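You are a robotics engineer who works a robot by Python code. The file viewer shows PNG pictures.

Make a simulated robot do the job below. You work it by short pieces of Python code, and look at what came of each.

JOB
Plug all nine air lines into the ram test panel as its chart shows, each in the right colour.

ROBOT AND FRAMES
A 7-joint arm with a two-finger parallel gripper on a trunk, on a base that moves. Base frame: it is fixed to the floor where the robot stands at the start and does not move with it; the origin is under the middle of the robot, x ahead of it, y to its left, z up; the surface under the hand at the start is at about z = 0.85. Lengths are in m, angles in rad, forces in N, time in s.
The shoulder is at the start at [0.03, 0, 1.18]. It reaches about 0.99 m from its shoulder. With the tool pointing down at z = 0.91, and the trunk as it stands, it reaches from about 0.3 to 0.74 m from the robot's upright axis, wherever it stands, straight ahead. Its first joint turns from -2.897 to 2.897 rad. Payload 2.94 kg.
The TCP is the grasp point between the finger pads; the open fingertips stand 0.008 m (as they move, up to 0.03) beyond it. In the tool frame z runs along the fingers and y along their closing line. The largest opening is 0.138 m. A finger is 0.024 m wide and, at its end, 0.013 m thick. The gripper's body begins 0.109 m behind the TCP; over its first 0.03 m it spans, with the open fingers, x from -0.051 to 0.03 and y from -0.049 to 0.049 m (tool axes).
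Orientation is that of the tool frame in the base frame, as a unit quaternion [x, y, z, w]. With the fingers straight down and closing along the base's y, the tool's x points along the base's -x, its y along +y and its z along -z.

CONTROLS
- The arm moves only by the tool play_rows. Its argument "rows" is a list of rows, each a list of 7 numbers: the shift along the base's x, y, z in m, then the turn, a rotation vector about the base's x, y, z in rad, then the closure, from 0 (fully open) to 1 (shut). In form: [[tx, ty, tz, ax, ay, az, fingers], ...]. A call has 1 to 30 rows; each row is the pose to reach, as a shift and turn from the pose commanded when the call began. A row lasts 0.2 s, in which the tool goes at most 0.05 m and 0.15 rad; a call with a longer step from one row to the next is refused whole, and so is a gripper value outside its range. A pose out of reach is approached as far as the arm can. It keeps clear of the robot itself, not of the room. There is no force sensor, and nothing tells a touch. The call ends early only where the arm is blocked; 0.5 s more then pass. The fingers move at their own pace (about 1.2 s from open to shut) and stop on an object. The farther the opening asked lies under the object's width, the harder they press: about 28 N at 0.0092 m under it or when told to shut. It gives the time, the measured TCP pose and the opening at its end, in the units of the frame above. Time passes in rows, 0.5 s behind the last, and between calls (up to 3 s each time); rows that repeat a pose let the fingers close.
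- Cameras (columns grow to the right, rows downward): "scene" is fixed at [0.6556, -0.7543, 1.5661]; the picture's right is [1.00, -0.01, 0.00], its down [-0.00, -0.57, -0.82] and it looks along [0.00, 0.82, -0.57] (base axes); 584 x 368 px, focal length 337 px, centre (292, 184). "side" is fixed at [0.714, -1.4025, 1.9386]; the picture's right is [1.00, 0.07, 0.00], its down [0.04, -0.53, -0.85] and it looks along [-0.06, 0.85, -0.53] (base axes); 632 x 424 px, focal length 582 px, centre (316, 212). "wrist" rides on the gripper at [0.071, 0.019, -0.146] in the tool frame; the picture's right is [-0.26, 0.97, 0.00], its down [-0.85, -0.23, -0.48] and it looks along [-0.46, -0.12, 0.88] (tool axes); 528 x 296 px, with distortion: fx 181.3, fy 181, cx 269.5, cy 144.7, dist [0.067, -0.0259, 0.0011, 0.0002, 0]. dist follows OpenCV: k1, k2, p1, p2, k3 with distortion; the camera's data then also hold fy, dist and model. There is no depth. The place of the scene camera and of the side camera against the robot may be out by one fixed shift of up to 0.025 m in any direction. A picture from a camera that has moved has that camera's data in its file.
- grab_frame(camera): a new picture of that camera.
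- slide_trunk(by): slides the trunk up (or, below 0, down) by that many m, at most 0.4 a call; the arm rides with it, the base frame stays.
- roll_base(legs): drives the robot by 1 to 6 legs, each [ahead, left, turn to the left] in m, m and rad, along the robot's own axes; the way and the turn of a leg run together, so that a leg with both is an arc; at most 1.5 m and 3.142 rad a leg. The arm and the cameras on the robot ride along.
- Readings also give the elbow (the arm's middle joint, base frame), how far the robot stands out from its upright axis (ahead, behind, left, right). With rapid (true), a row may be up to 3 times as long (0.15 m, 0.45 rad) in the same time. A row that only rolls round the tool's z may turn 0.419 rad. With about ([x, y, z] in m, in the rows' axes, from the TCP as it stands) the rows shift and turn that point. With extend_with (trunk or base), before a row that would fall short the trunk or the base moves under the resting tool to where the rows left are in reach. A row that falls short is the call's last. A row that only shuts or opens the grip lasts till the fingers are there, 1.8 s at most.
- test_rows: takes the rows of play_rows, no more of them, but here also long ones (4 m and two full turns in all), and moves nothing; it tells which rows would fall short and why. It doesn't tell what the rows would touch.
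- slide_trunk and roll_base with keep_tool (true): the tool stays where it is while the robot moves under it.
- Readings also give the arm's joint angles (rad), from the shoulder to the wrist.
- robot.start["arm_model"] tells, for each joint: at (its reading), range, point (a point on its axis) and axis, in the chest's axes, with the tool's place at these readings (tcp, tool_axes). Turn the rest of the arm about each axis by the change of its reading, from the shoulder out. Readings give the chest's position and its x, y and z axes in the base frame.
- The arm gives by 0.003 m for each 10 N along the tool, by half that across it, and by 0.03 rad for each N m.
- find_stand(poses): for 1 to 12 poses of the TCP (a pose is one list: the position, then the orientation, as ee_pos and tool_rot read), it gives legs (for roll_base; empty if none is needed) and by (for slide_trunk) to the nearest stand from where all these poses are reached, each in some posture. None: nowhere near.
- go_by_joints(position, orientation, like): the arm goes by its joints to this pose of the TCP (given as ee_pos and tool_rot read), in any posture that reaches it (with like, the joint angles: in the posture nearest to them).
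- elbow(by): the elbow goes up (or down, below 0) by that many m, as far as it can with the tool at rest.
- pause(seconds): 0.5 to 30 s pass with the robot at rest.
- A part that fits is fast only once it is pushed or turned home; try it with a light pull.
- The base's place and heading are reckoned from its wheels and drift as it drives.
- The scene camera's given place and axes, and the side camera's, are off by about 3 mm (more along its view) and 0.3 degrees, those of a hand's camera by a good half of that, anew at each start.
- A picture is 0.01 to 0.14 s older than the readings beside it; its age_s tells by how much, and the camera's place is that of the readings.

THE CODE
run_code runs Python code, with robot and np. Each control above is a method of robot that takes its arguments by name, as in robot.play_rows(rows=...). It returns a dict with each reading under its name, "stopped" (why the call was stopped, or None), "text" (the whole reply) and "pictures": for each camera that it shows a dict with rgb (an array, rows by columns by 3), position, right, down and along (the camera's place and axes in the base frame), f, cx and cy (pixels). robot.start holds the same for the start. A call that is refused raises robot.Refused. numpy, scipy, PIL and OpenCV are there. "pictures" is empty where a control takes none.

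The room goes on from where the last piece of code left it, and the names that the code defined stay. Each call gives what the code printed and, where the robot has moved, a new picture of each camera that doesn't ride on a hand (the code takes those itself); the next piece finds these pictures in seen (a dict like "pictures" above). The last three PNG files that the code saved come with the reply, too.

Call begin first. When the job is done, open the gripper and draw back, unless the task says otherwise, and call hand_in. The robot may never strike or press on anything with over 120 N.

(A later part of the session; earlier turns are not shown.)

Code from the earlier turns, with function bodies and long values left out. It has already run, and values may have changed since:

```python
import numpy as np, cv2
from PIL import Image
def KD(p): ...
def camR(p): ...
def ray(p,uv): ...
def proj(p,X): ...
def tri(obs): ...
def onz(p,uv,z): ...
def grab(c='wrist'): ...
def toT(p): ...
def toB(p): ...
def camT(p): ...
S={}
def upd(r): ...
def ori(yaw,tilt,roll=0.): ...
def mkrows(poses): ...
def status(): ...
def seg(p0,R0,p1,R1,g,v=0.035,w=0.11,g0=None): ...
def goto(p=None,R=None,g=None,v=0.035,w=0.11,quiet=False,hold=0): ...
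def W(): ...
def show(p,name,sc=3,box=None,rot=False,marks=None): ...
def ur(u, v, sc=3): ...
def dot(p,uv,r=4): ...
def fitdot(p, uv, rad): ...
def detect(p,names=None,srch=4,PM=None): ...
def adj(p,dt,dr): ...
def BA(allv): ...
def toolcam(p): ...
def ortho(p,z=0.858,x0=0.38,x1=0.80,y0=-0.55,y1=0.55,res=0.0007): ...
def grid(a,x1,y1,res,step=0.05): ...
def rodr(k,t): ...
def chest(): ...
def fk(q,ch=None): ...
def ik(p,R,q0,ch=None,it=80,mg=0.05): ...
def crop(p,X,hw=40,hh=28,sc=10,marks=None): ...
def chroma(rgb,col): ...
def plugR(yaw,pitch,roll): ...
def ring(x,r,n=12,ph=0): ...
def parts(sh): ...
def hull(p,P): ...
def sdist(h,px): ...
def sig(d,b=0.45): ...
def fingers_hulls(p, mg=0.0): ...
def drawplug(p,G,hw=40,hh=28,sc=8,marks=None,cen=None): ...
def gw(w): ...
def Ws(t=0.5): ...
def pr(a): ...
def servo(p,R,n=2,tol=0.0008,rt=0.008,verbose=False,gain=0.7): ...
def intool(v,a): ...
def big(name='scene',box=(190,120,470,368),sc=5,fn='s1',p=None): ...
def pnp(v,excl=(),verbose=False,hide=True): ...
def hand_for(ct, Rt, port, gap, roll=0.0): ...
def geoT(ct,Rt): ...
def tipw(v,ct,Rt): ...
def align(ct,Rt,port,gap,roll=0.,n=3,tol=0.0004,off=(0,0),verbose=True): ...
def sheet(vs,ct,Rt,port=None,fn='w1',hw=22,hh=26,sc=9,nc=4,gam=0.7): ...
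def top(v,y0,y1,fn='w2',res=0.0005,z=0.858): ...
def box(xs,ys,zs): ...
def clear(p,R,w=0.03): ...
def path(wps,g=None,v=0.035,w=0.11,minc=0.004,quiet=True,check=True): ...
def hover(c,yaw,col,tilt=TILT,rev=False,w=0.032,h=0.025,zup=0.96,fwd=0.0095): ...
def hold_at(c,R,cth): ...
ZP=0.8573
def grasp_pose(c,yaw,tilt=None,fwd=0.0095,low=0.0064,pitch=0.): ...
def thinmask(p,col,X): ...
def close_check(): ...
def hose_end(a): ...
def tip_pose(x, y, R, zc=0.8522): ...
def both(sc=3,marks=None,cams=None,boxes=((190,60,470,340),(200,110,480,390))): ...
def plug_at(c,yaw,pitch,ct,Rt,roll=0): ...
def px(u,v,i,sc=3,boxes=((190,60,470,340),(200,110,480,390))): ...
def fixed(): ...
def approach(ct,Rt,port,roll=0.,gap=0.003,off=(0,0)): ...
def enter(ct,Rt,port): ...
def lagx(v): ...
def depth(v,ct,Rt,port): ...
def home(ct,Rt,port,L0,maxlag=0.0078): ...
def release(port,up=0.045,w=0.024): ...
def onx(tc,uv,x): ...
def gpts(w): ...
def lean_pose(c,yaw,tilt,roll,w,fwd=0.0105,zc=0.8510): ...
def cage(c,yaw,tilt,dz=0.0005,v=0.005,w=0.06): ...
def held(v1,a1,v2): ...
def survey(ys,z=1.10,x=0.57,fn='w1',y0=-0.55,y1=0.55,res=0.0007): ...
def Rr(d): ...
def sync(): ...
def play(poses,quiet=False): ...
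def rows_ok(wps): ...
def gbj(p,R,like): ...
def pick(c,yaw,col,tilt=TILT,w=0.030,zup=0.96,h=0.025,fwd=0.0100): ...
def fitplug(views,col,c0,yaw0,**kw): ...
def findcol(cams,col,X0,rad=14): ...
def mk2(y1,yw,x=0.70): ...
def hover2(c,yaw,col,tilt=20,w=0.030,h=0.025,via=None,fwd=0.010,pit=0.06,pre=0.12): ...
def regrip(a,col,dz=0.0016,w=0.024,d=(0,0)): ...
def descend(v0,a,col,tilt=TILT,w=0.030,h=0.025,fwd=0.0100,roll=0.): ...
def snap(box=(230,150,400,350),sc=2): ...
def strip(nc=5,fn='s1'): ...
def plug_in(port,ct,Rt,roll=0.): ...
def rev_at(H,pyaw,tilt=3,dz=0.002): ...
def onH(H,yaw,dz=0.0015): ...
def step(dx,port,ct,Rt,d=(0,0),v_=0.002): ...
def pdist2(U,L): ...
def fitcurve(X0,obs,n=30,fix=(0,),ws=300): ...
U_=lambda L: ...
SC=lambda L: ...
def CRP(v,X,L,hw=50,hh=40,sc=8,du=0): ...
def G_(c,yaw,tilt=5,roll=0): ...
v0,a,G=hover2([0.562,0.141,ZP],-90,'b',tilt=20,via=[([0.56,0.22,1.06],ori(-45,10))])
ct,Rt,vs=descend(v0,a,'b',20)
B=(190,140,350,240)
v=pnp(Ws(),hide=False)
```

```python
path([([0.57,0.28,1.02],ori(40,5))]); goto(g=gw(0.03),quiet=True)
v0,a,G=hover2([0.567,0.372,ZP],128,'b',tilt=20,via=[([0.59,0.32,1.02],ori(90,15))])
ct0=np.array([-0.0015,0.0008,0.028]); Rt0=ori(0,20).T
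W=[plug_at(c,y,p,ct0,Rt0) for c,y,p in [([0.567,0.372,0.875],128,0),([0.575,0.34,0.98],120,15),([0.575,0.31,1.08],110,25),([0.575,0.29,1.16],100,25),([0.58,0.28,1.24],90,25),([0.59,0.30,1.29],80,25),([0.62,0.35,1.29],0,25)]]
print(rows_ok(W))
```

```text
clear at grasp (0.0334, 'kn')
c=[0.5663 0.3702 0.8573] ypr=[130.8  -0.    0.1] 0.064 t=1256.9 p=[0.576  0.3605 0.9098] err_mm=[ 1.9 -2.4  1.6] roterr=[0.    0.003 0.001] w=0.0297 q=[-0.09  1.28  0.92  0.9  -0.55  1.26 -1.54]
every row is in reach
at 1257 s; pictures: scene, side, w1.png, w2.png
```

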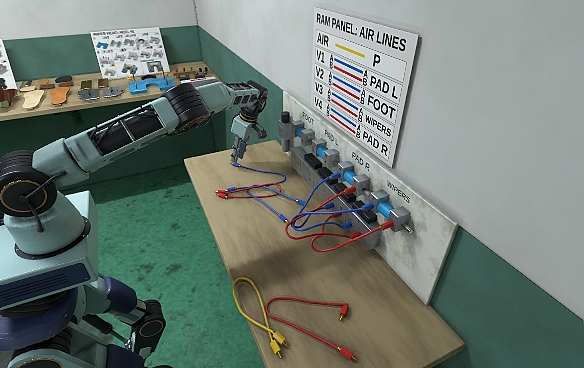

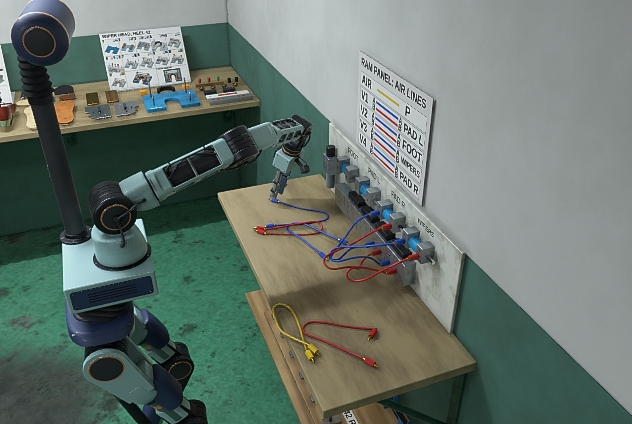

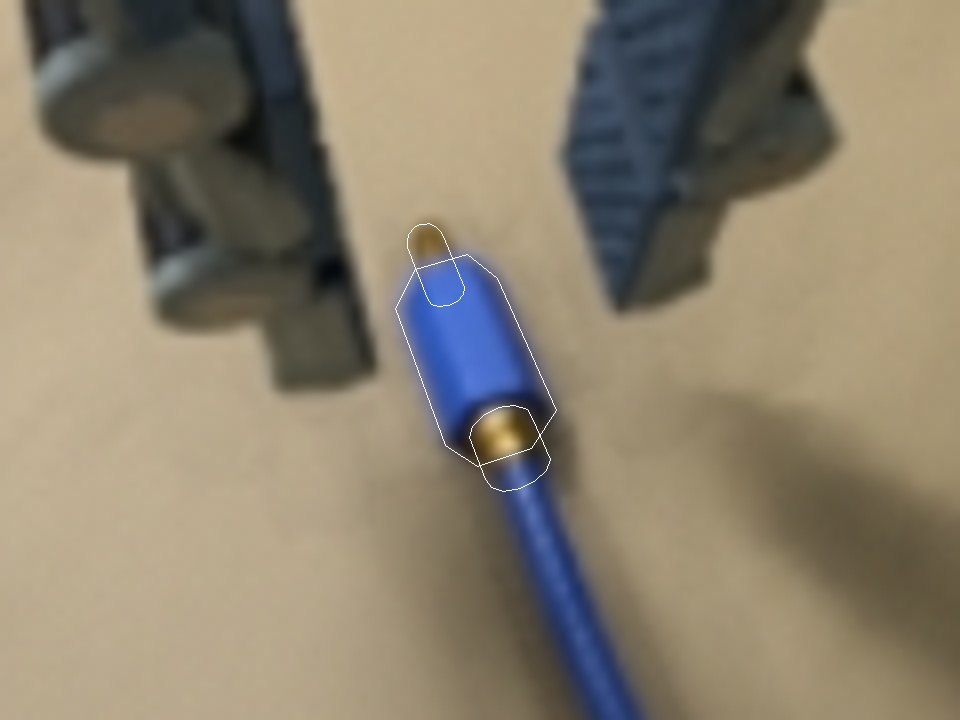

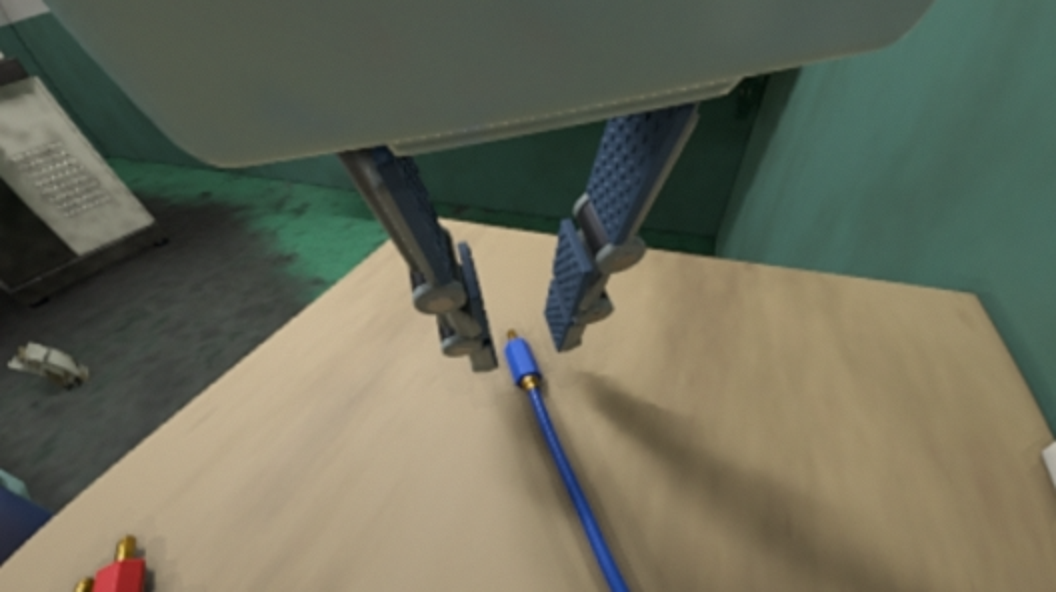

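```python
ct,Rt,vs=descend(v0,a,'b',20); print(ct)
ims=[]; B=(190,90,330,230)
for c,y,p in [([0.567,0.37,0.875],130,0),([0.575,0.34,0.98],120,15),([0.575,0.31,1.08],110,25),([0.575,0.29,1.14],100,25)]:
    path([plug_at(c,y,p,ct,Rt)],v=0.015,w=0.08); Ws(); snap(B,3)
strip(4); print(status()); Image.fromarray(both(4,boxes=((190,70,390,260),(230,110,430,300)))).save('s2.png')
```

```text
low c=[0.5668 0.3705 0.8573] ypr=[128.2  -0.    0. ] 0.087 corner z 0.851 [-0.0018  0.0002  0.0284]
closed t=1261.4 p=[0.574  0.3625 0.8838] err_mm=[ 3.4 -1.5  1.6] roterr=[ 0.     0.002 -0.005] w=0.0162 q=[-0.11  1.33  0.91  0.88 -0.57  1.25 -1.59]
[-0.0018  0.0008  0.0284]
t=1269.8 p=[0.582  0.2673 1.16  ] err_mm=[ 2.5 -1.8  1.3] roterr=[0.002 0.002 0.003] w=0.0162 q=[ 0.46  0.96  1.21  1.22 -0.12  1.21 -1.3 ]
at 1270 s; pictures: scene, side, s1.png, s2.png
```

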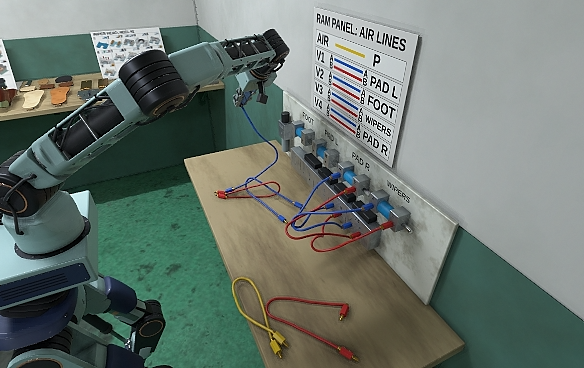

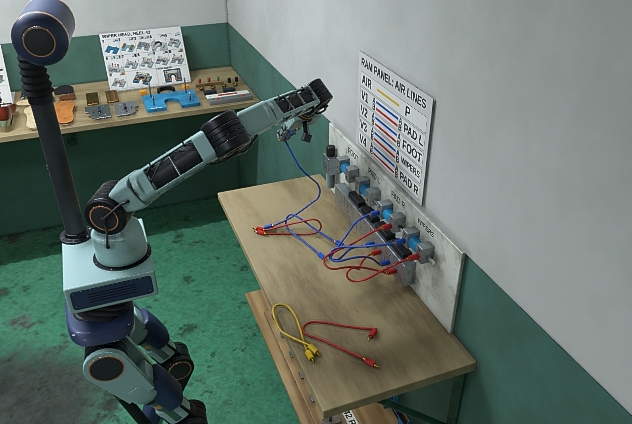

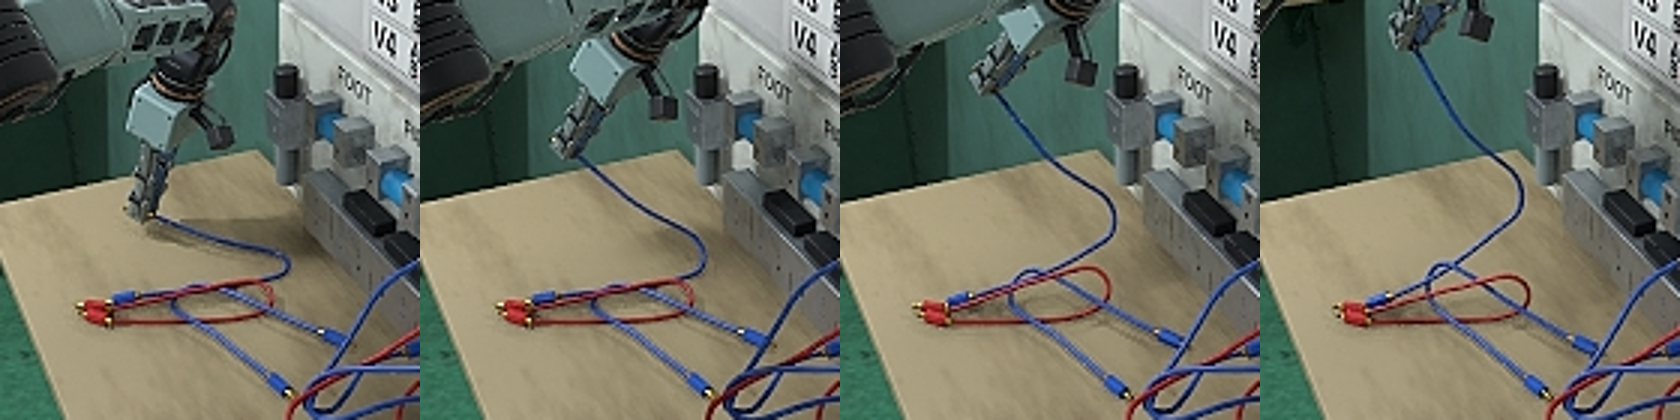

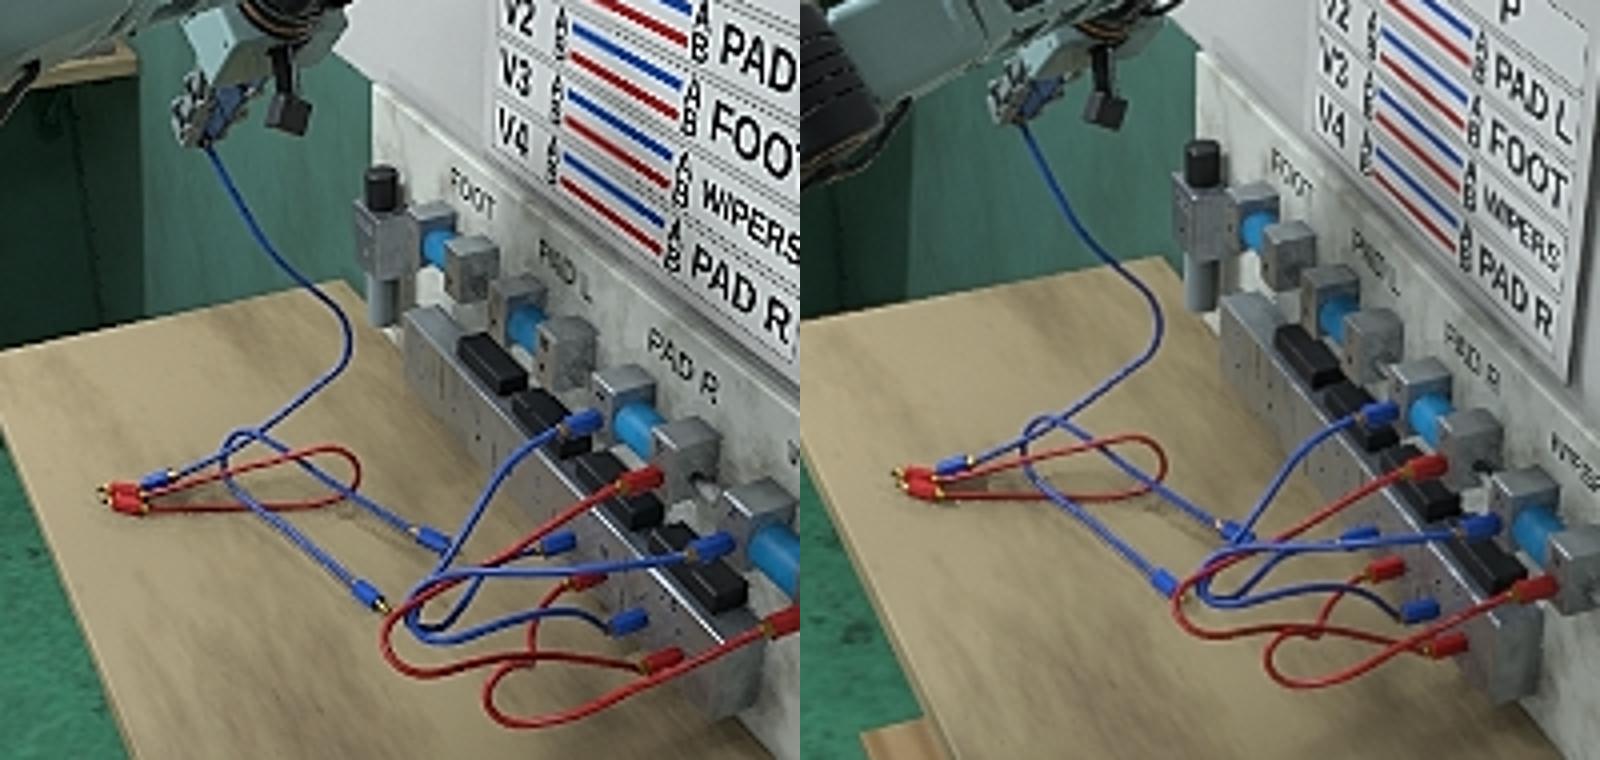

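```python
ims=[]; B=(190,110,330,230)
for c,y,p in [([0.59,0.28,1.17],97,25),([0.605,0.275,1.20],94,25),([0.62,0.27,1.225],90,25),([0.63,0.27,1.25],90,25)]:
    path([plug_at(c,y,p,ct,Rt)],v=0.008,w=0.08); Ws(); snap(B,3)
strip(4); print(status()); Image.fromarray(both(4,boxes=((190,70,390,260),(230,110,430,300)))).save('s2.png')
```

```text
t=1277.9 p=[0.6312 0.2459 1.2685] err_mm=[ 0.4 -2.7 -0.2] roterr=[0.003 0.004 0.001] w=0.0162 q=[ 0.34  0.9   1.16  0.85 -0.1   1.4  -1.13]
at 1278 s; pictures: scene, side, s1.png, s2.png
```

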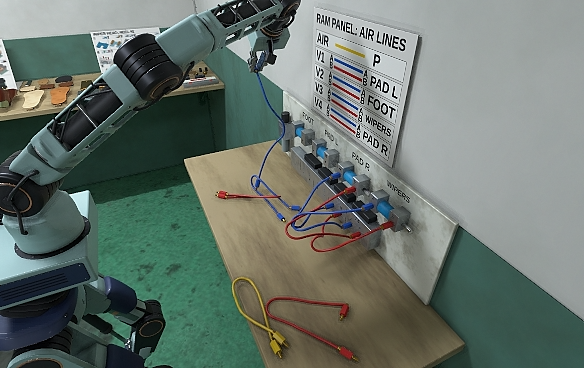

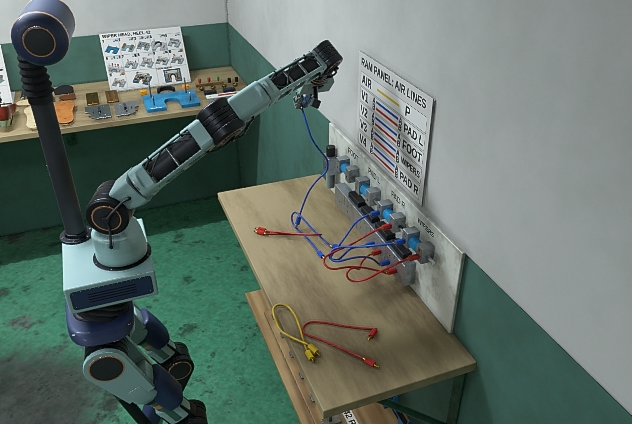

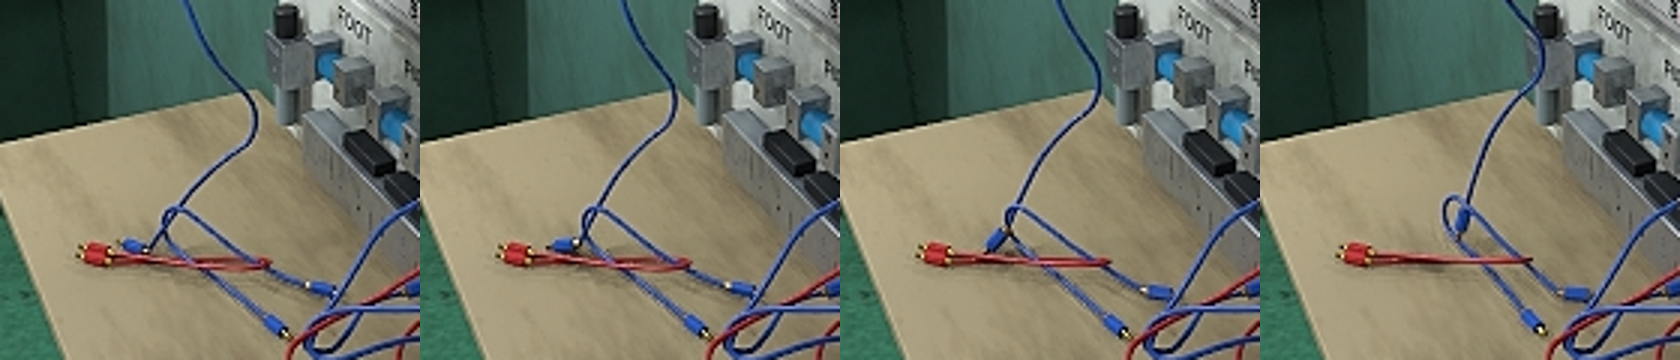

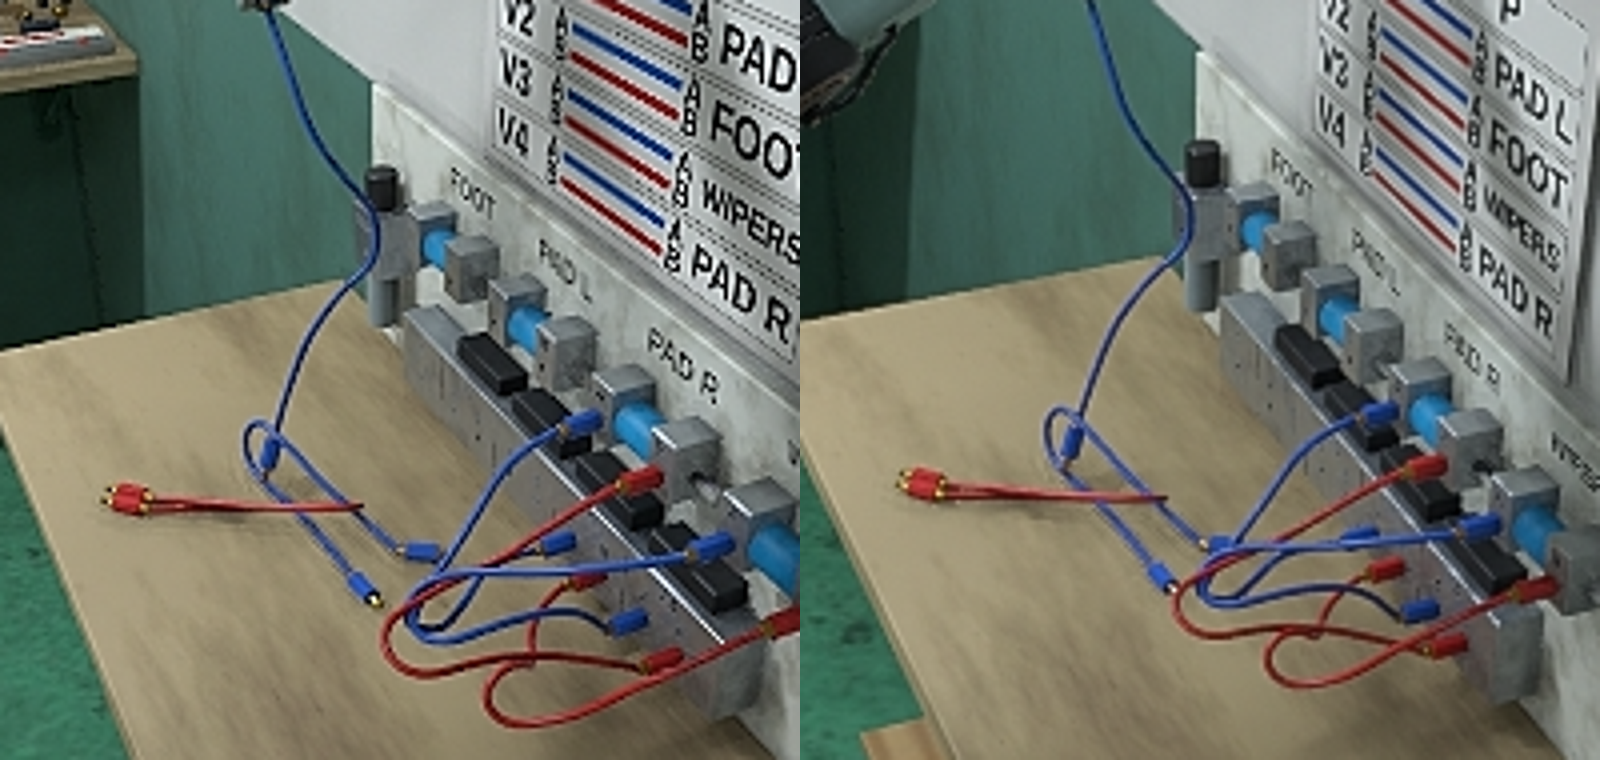

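```python
ims=[]; B=(190,110,330,230)
for c,y,p in [([0.63,0.30,1.255],90,25),([0.63,0.33,1.265],85,25),([0.63,0.36,1.275],80,25)]:
    path([plug_at(c,y,p,ct,Rt)],v=0.008,w=0.08); Ws(); snap(B,3)
strip(4); print(status()); Image.fromarray(both(4,boxes=((190,70,390,260),(230,110,430,300)))).save('s2.png')
```

```text
t=1283.8 p=[0.631  0.3358 1.2935] err_mm=[ 3.9 -3.1 -0.2] roterr=[0.004 0.002 0.002] w=0.0162 q=[ 0.19  0.81  1.11  0.88 -0.14  1.22 -0.86]
at 1285 s; pictures: scene, side, s1.png, s2.png
```

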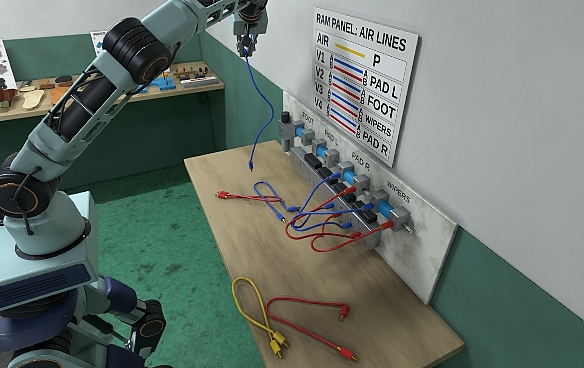

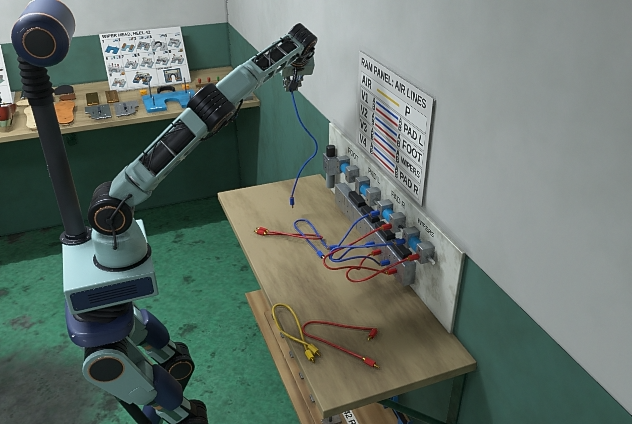

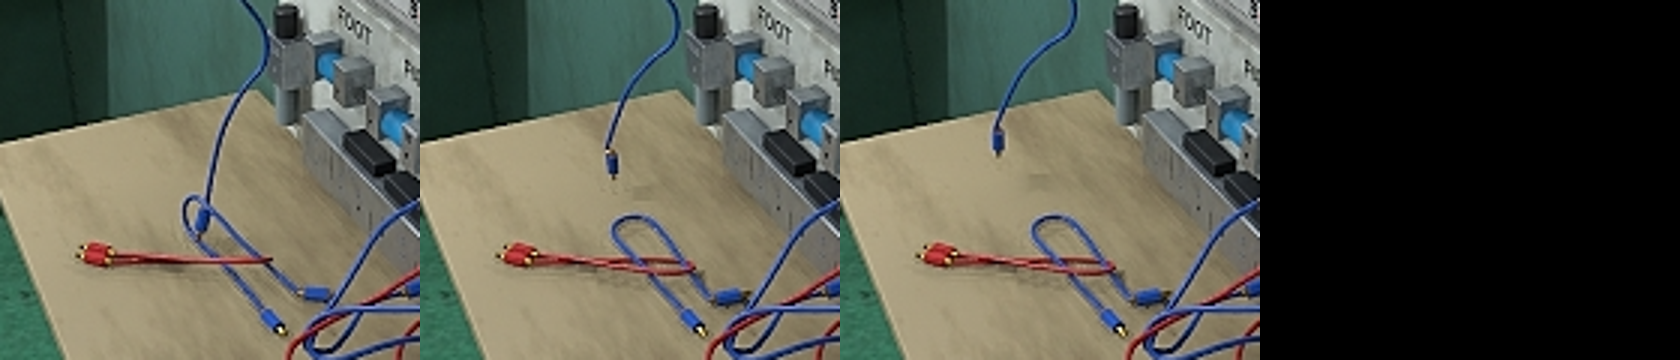

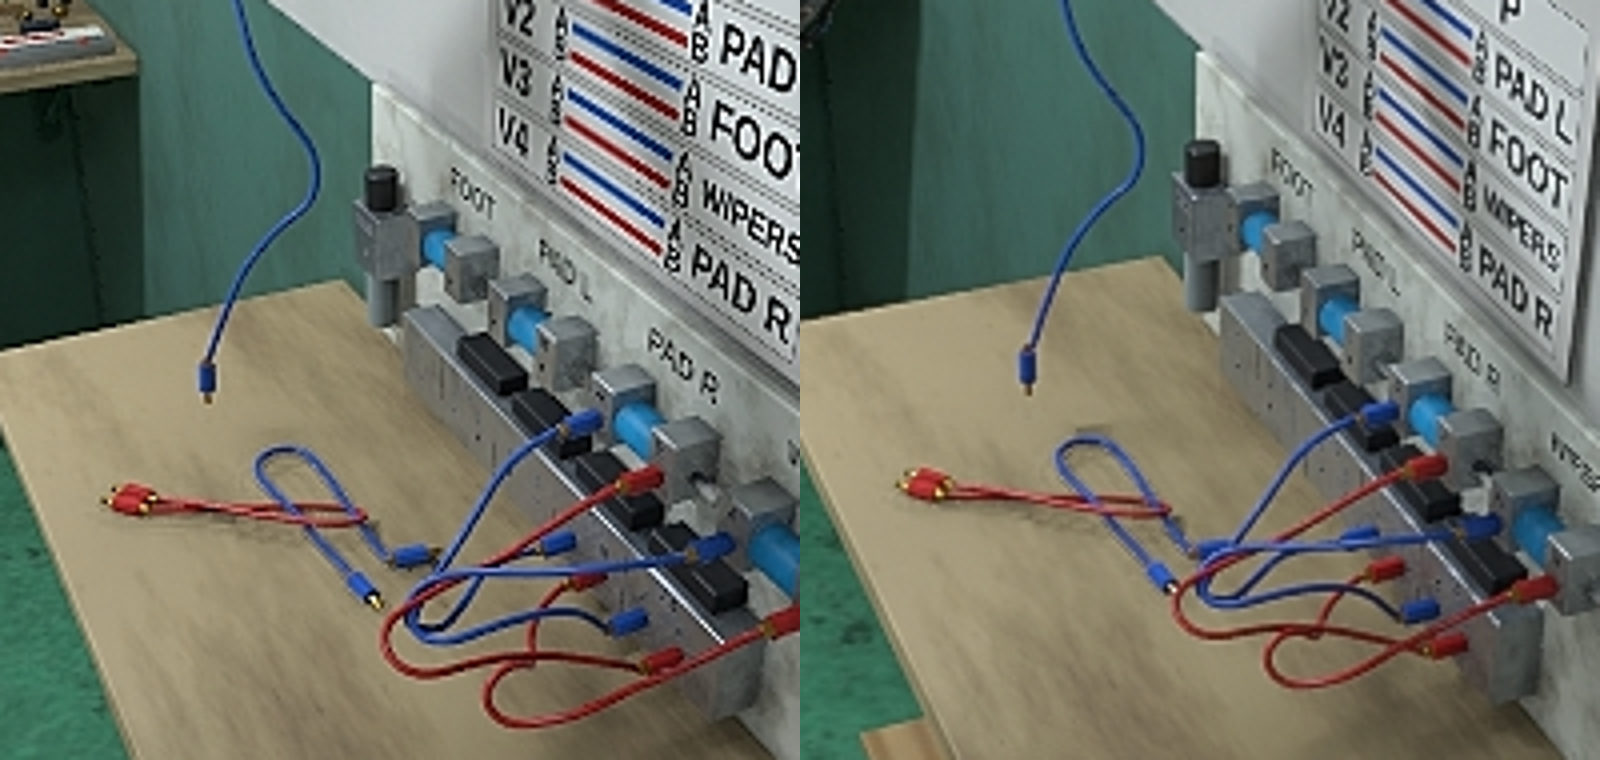

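```python
path([plug_at([0.64,0.38,1.28],45,25,ct,Rt),plug_at([0.66,0.39,1.27],15,25,ct,Rt)],v=0.006,w=0.06); upd(robot.pause(seconds=8))
cams=fixed(); print(status()); Image.fromarray(both(4,cams=cams,boxes=((160,30,360,220),(200,70,400,260)))).save('s2.png')
```

```text
t=1300.6 p=[0.6425 0.382  1.2898] err_mm=[ 2.9 -1.7  1.1] roterr=[ 0.003 -0.007 -0.001] w=0.0162 q=[-0.42  0.48  0.4   1.18 -0.66  0.86  0.71]
at 1301 s; pictures: scene, side, s2.png
```

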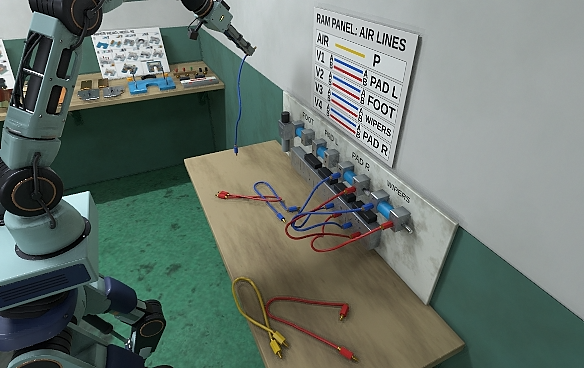

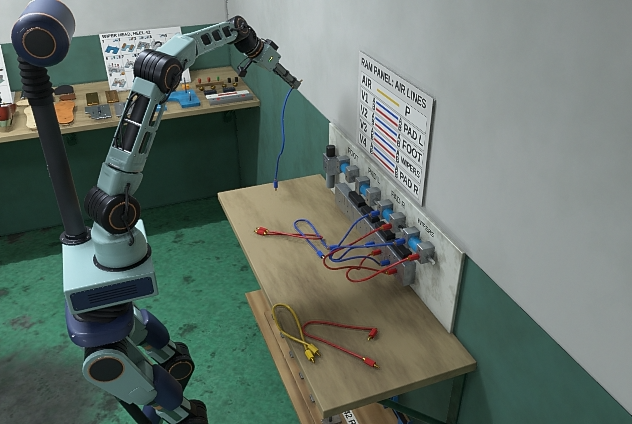

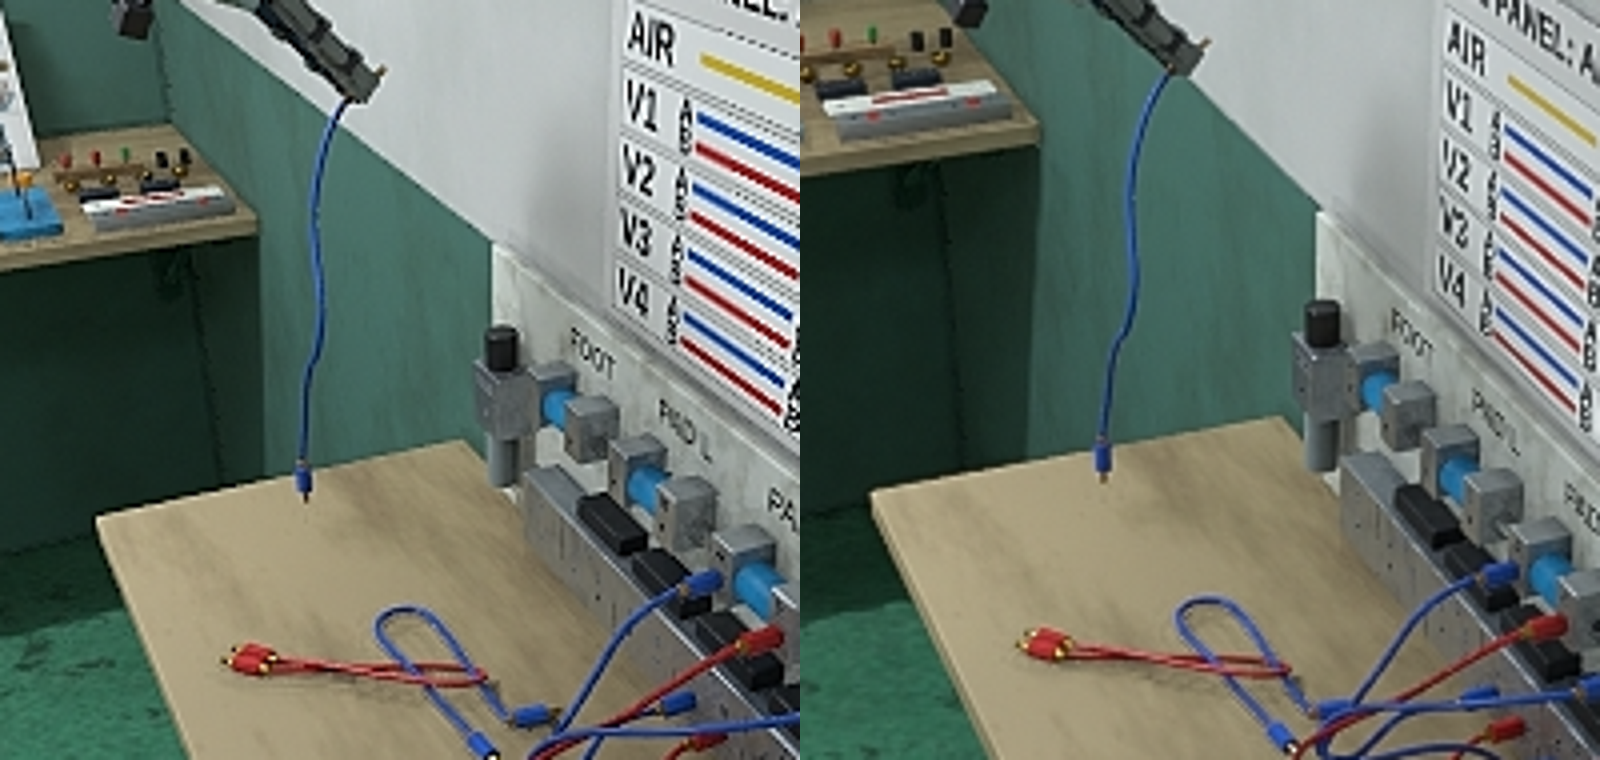

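```python
ims=[]; B=(170,80,310,220)
for c,y,p in [([0.69,0.39,1.25],15,25),([0.69,0.39,1.20],15,25),([0.69,0.385,1.13],15,22),([0.68,0.38,1.06],15,18)]:
    path([plug_at(c,y,p,ct,Rt)],v=0.007,w=0.08); Ws(); snap(B,3)
strip(4); print(status()); v=pnp(Ws(),hide=False); show(v,'w2',rot=True,sc=2);
```

```text
t=1312.1 p=[0.6644 0.3737 1.0837] err_mm=[ 2.4 -0.7  2.5] roterr=[-0.001  0.004 -0.003] w=0.0162 q=[-0.41  0.68  0.32  1.37 -0.76  0.6   0.87]
at 1313 s; pictures: scene, side, s1.png, w2.png
```

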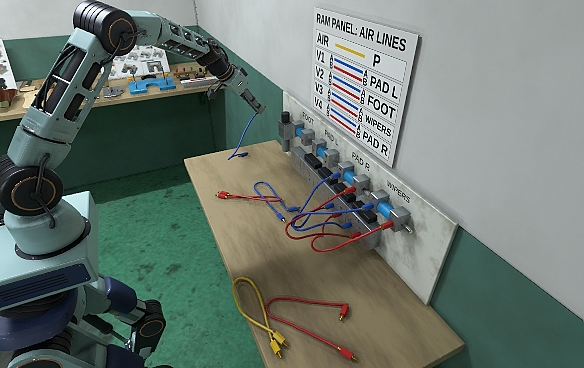

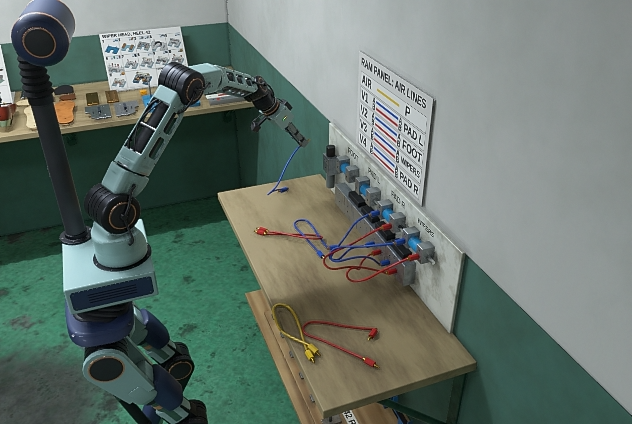

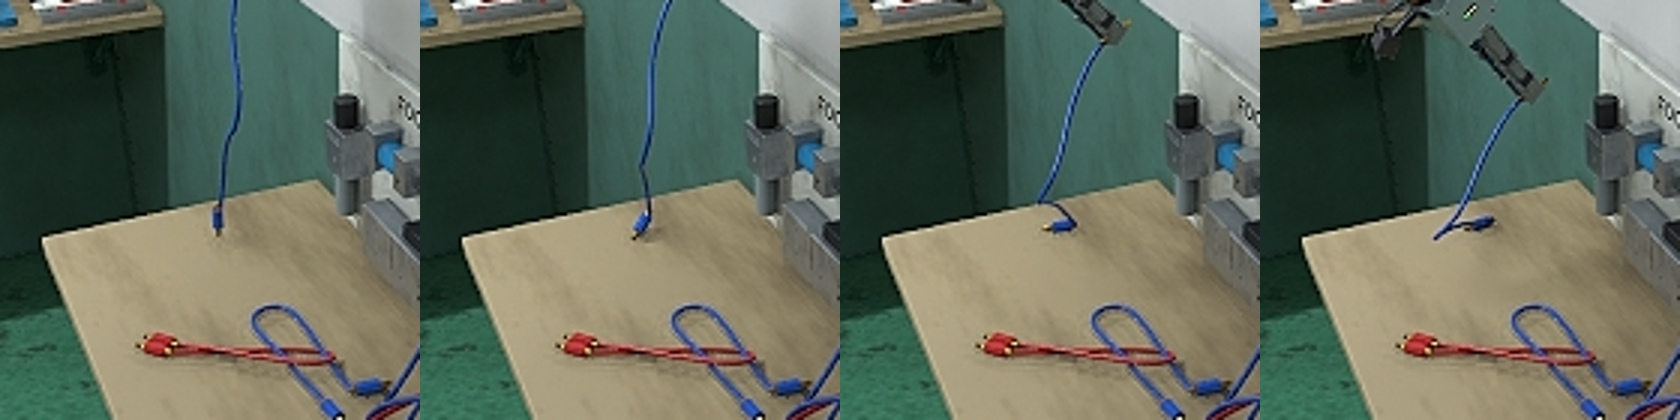

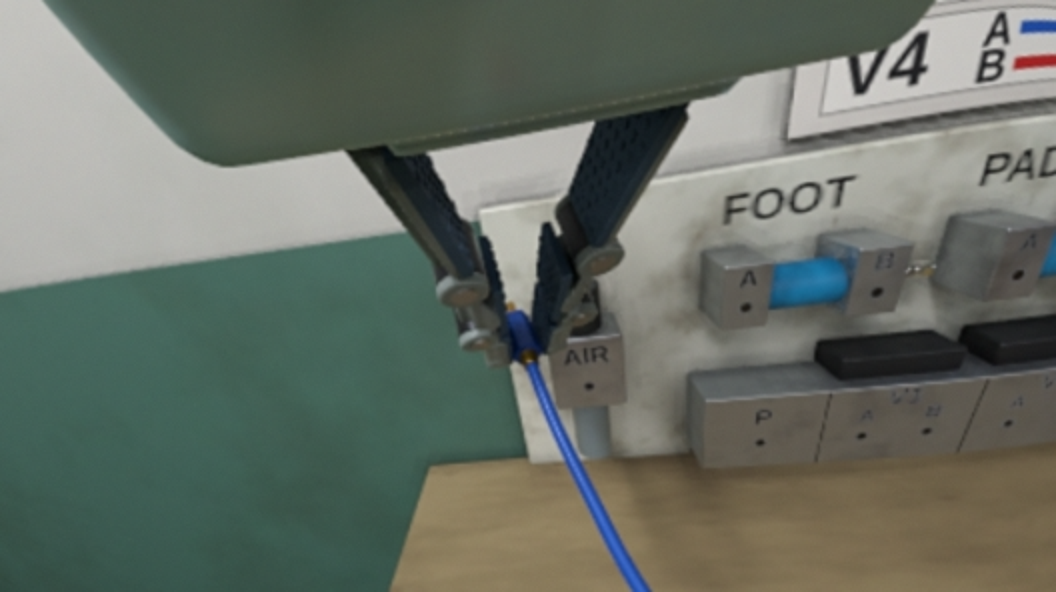

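```python
cs=fixed(); print(onz(cs[0],(243.5,154.5),ZP),onz(cs[1],(283,189.5),ZP))
ims=[]; B=(170,100,310,220)
for c,y,p in [([0.68,0.355,1.0],12,12),([0.68,0.34,0.94],10,6),([0.68,0.335,0.89],8,2)]:
    path([plug_at(c,y,p,ct,Rt)],v=0.007,w=0.08); Ws(); snap(B,3)
strip(4); print(status()); v=pnp(Ws(),hide=False); show(v,'w2',rot=True,sc=2);
```

```text
[0.6215 0.4267 0.8573] [0.6224 0.4277 0.8573]
t=1320.6 p=[0.6711 0.3288 0.917 ] err_mm=[ 3.2 -3.7  1.4] roterr=[ 0.002 -0.002 -0.001] w=0.0162 q=[-0.34  0.99  0.34  1.2  -0.66  0.7   0.8 ]
at 1321 s; pictures: scene, side, s1.png, w2.png
```

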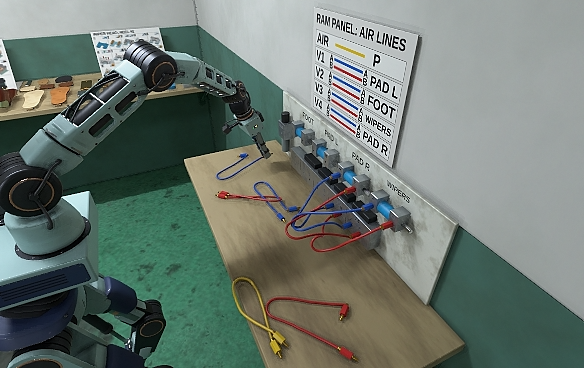

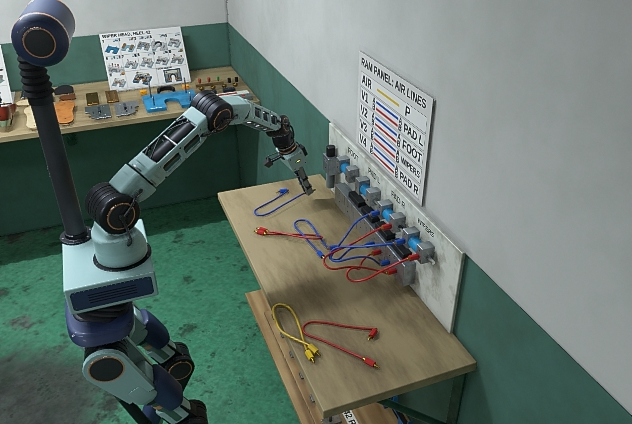

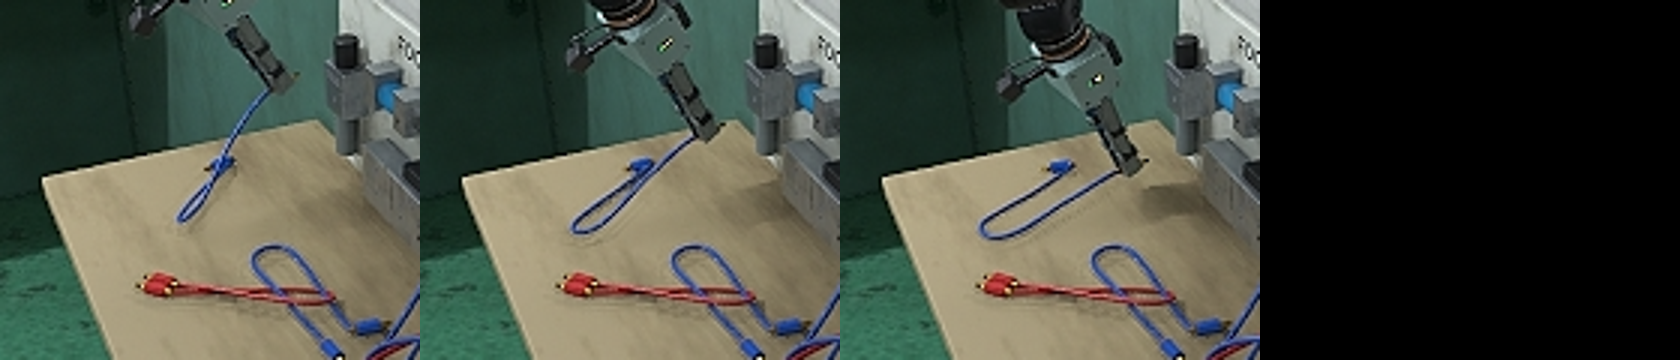

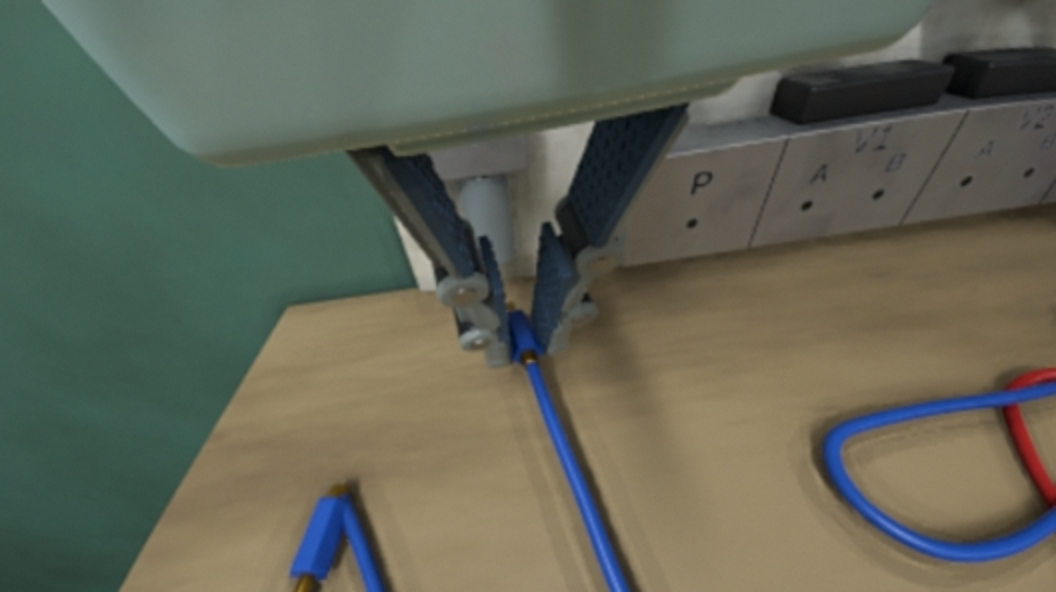

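```python
path([plug_at([0.68,0.345,ZP+0.001],8,0,ct,Rt)],v=0.008); goto(g=gw(0.03),quiet=True)
path([(S['cp']+[-0.02,0,0.07],None),([0.55,0.15,1.0],ori(0,0))],v=0.03)
goto(g=0,quiet=True)
v=pnp(Ws(),hide=False); show(v,'w1',rot=True,sc=3); top(v,-0.1,0.40,res=0.0004);
```

```text
at 1327 s; pictures: scene, side, w1.png, w2.png
```

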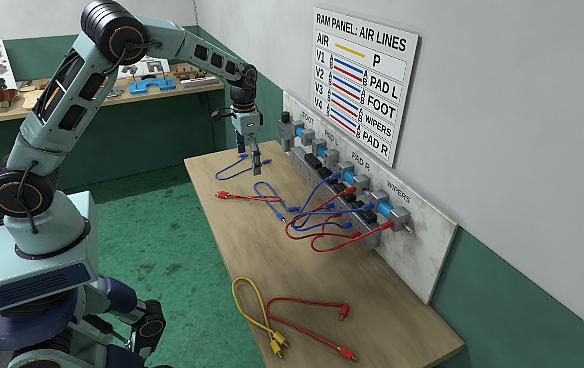

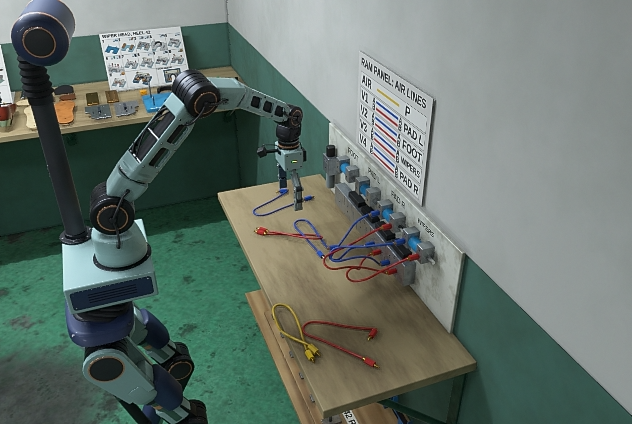

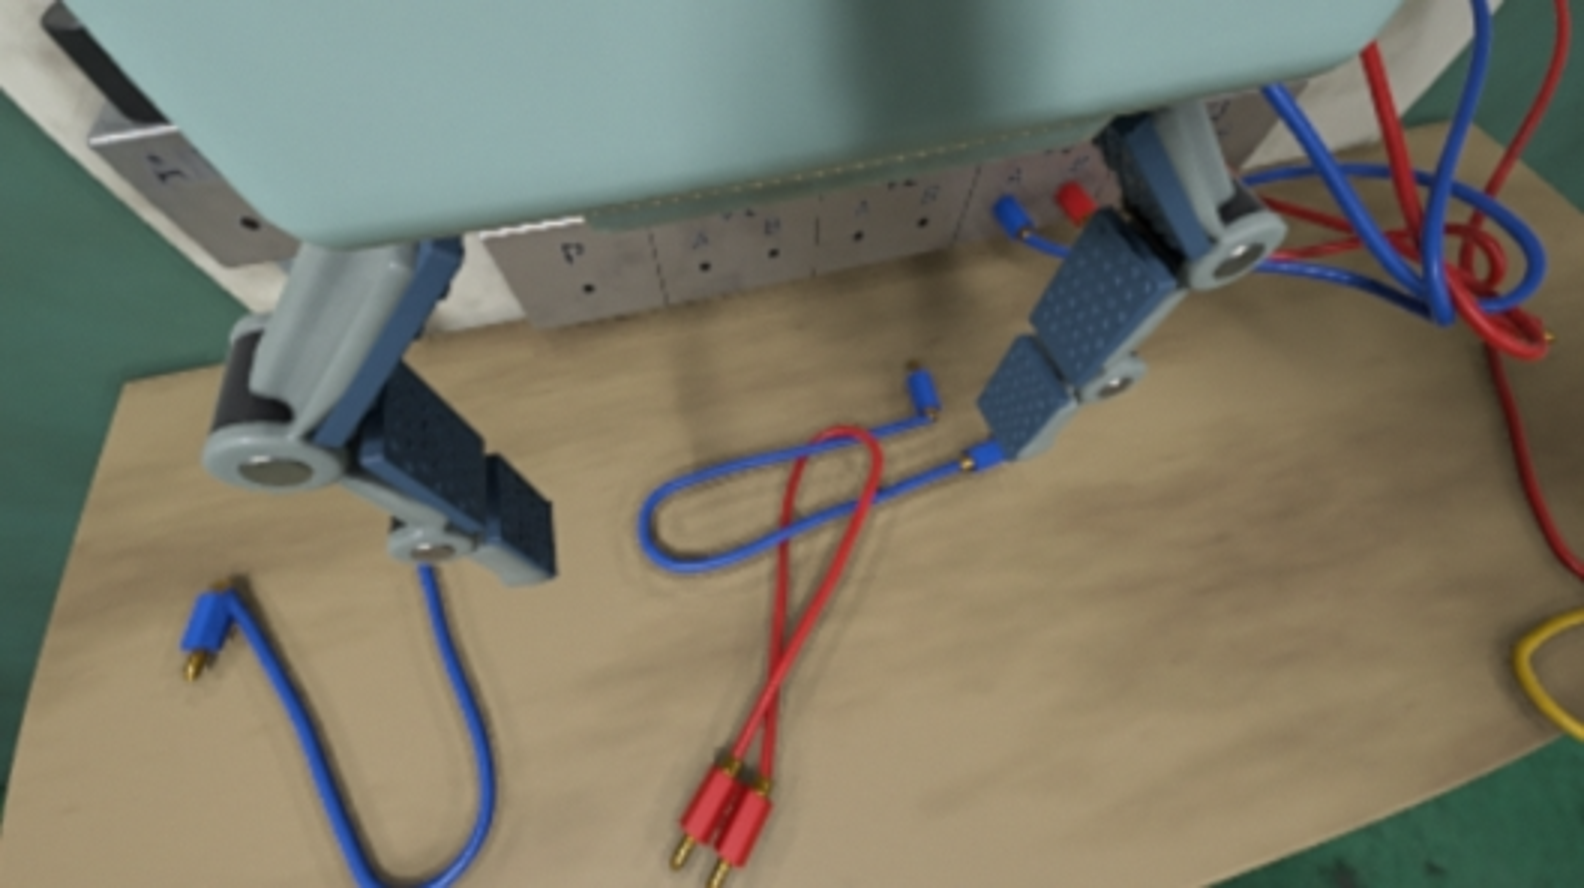

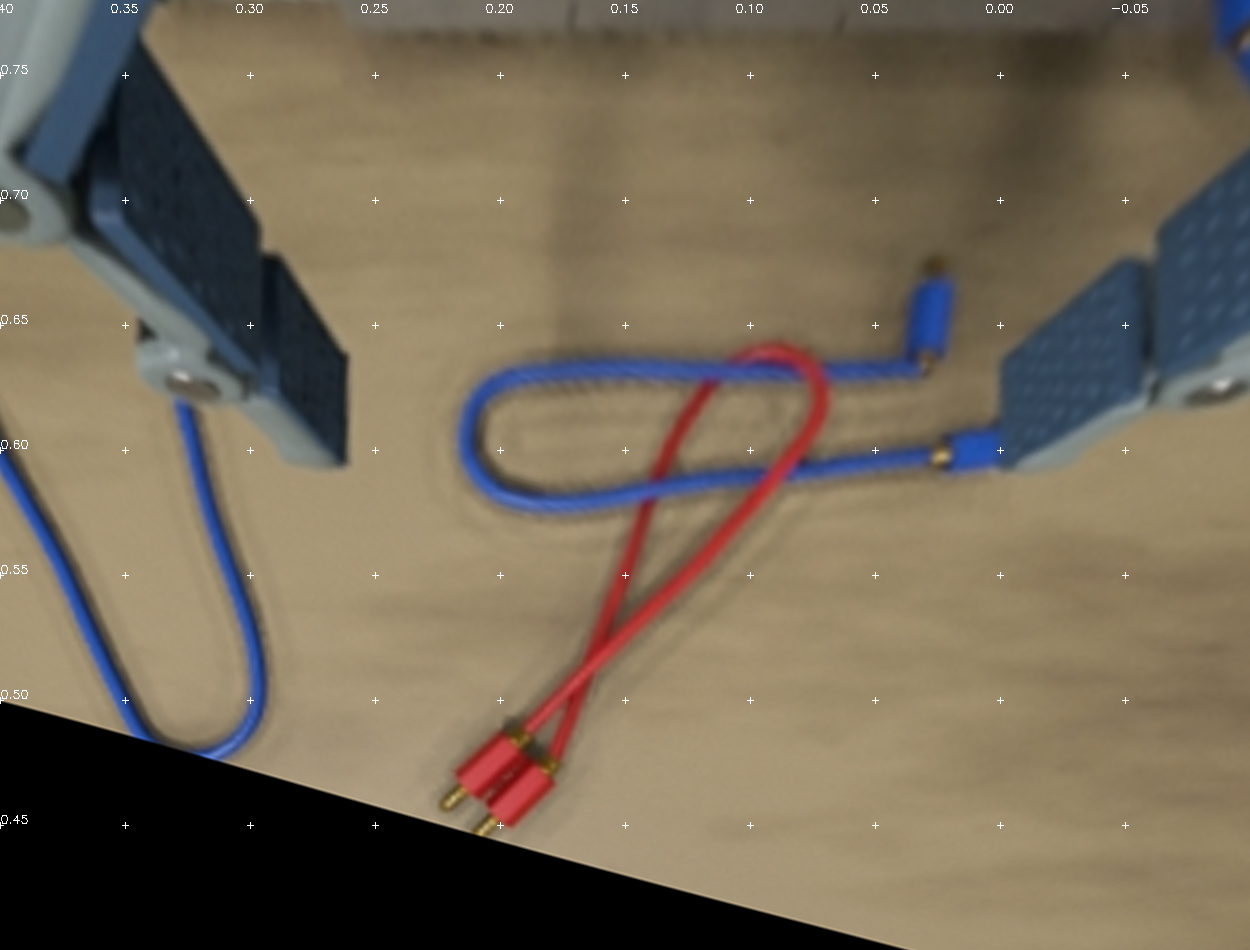

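```python
goto(g=gw(0.03),quiet=True)
v0,a,G=hover2([0.600,0.005,ZP],-84,'b',tilt=20,via=[([0.57,0.10,1.0],ori(-45,10))],pre=0.08)
```

```text
clear at grasp (0.0334, 'kn')
c=[0.6003 0.0079 0.8573] ypr=[-81.   -0.    0.2] 0.093 t=1334.2 p=[0.6019 0.0128 0.9106] err_mm=[ 3.1 -3.6  2.4] roterr=[-0.004  0.004 -0.004] w=0.0294 q=[-0.2   0.84 -0.02  1.47 -0.42  0.92  1.93]
at 1334 s; pictures: scene, side, w1.png, w2.png
```

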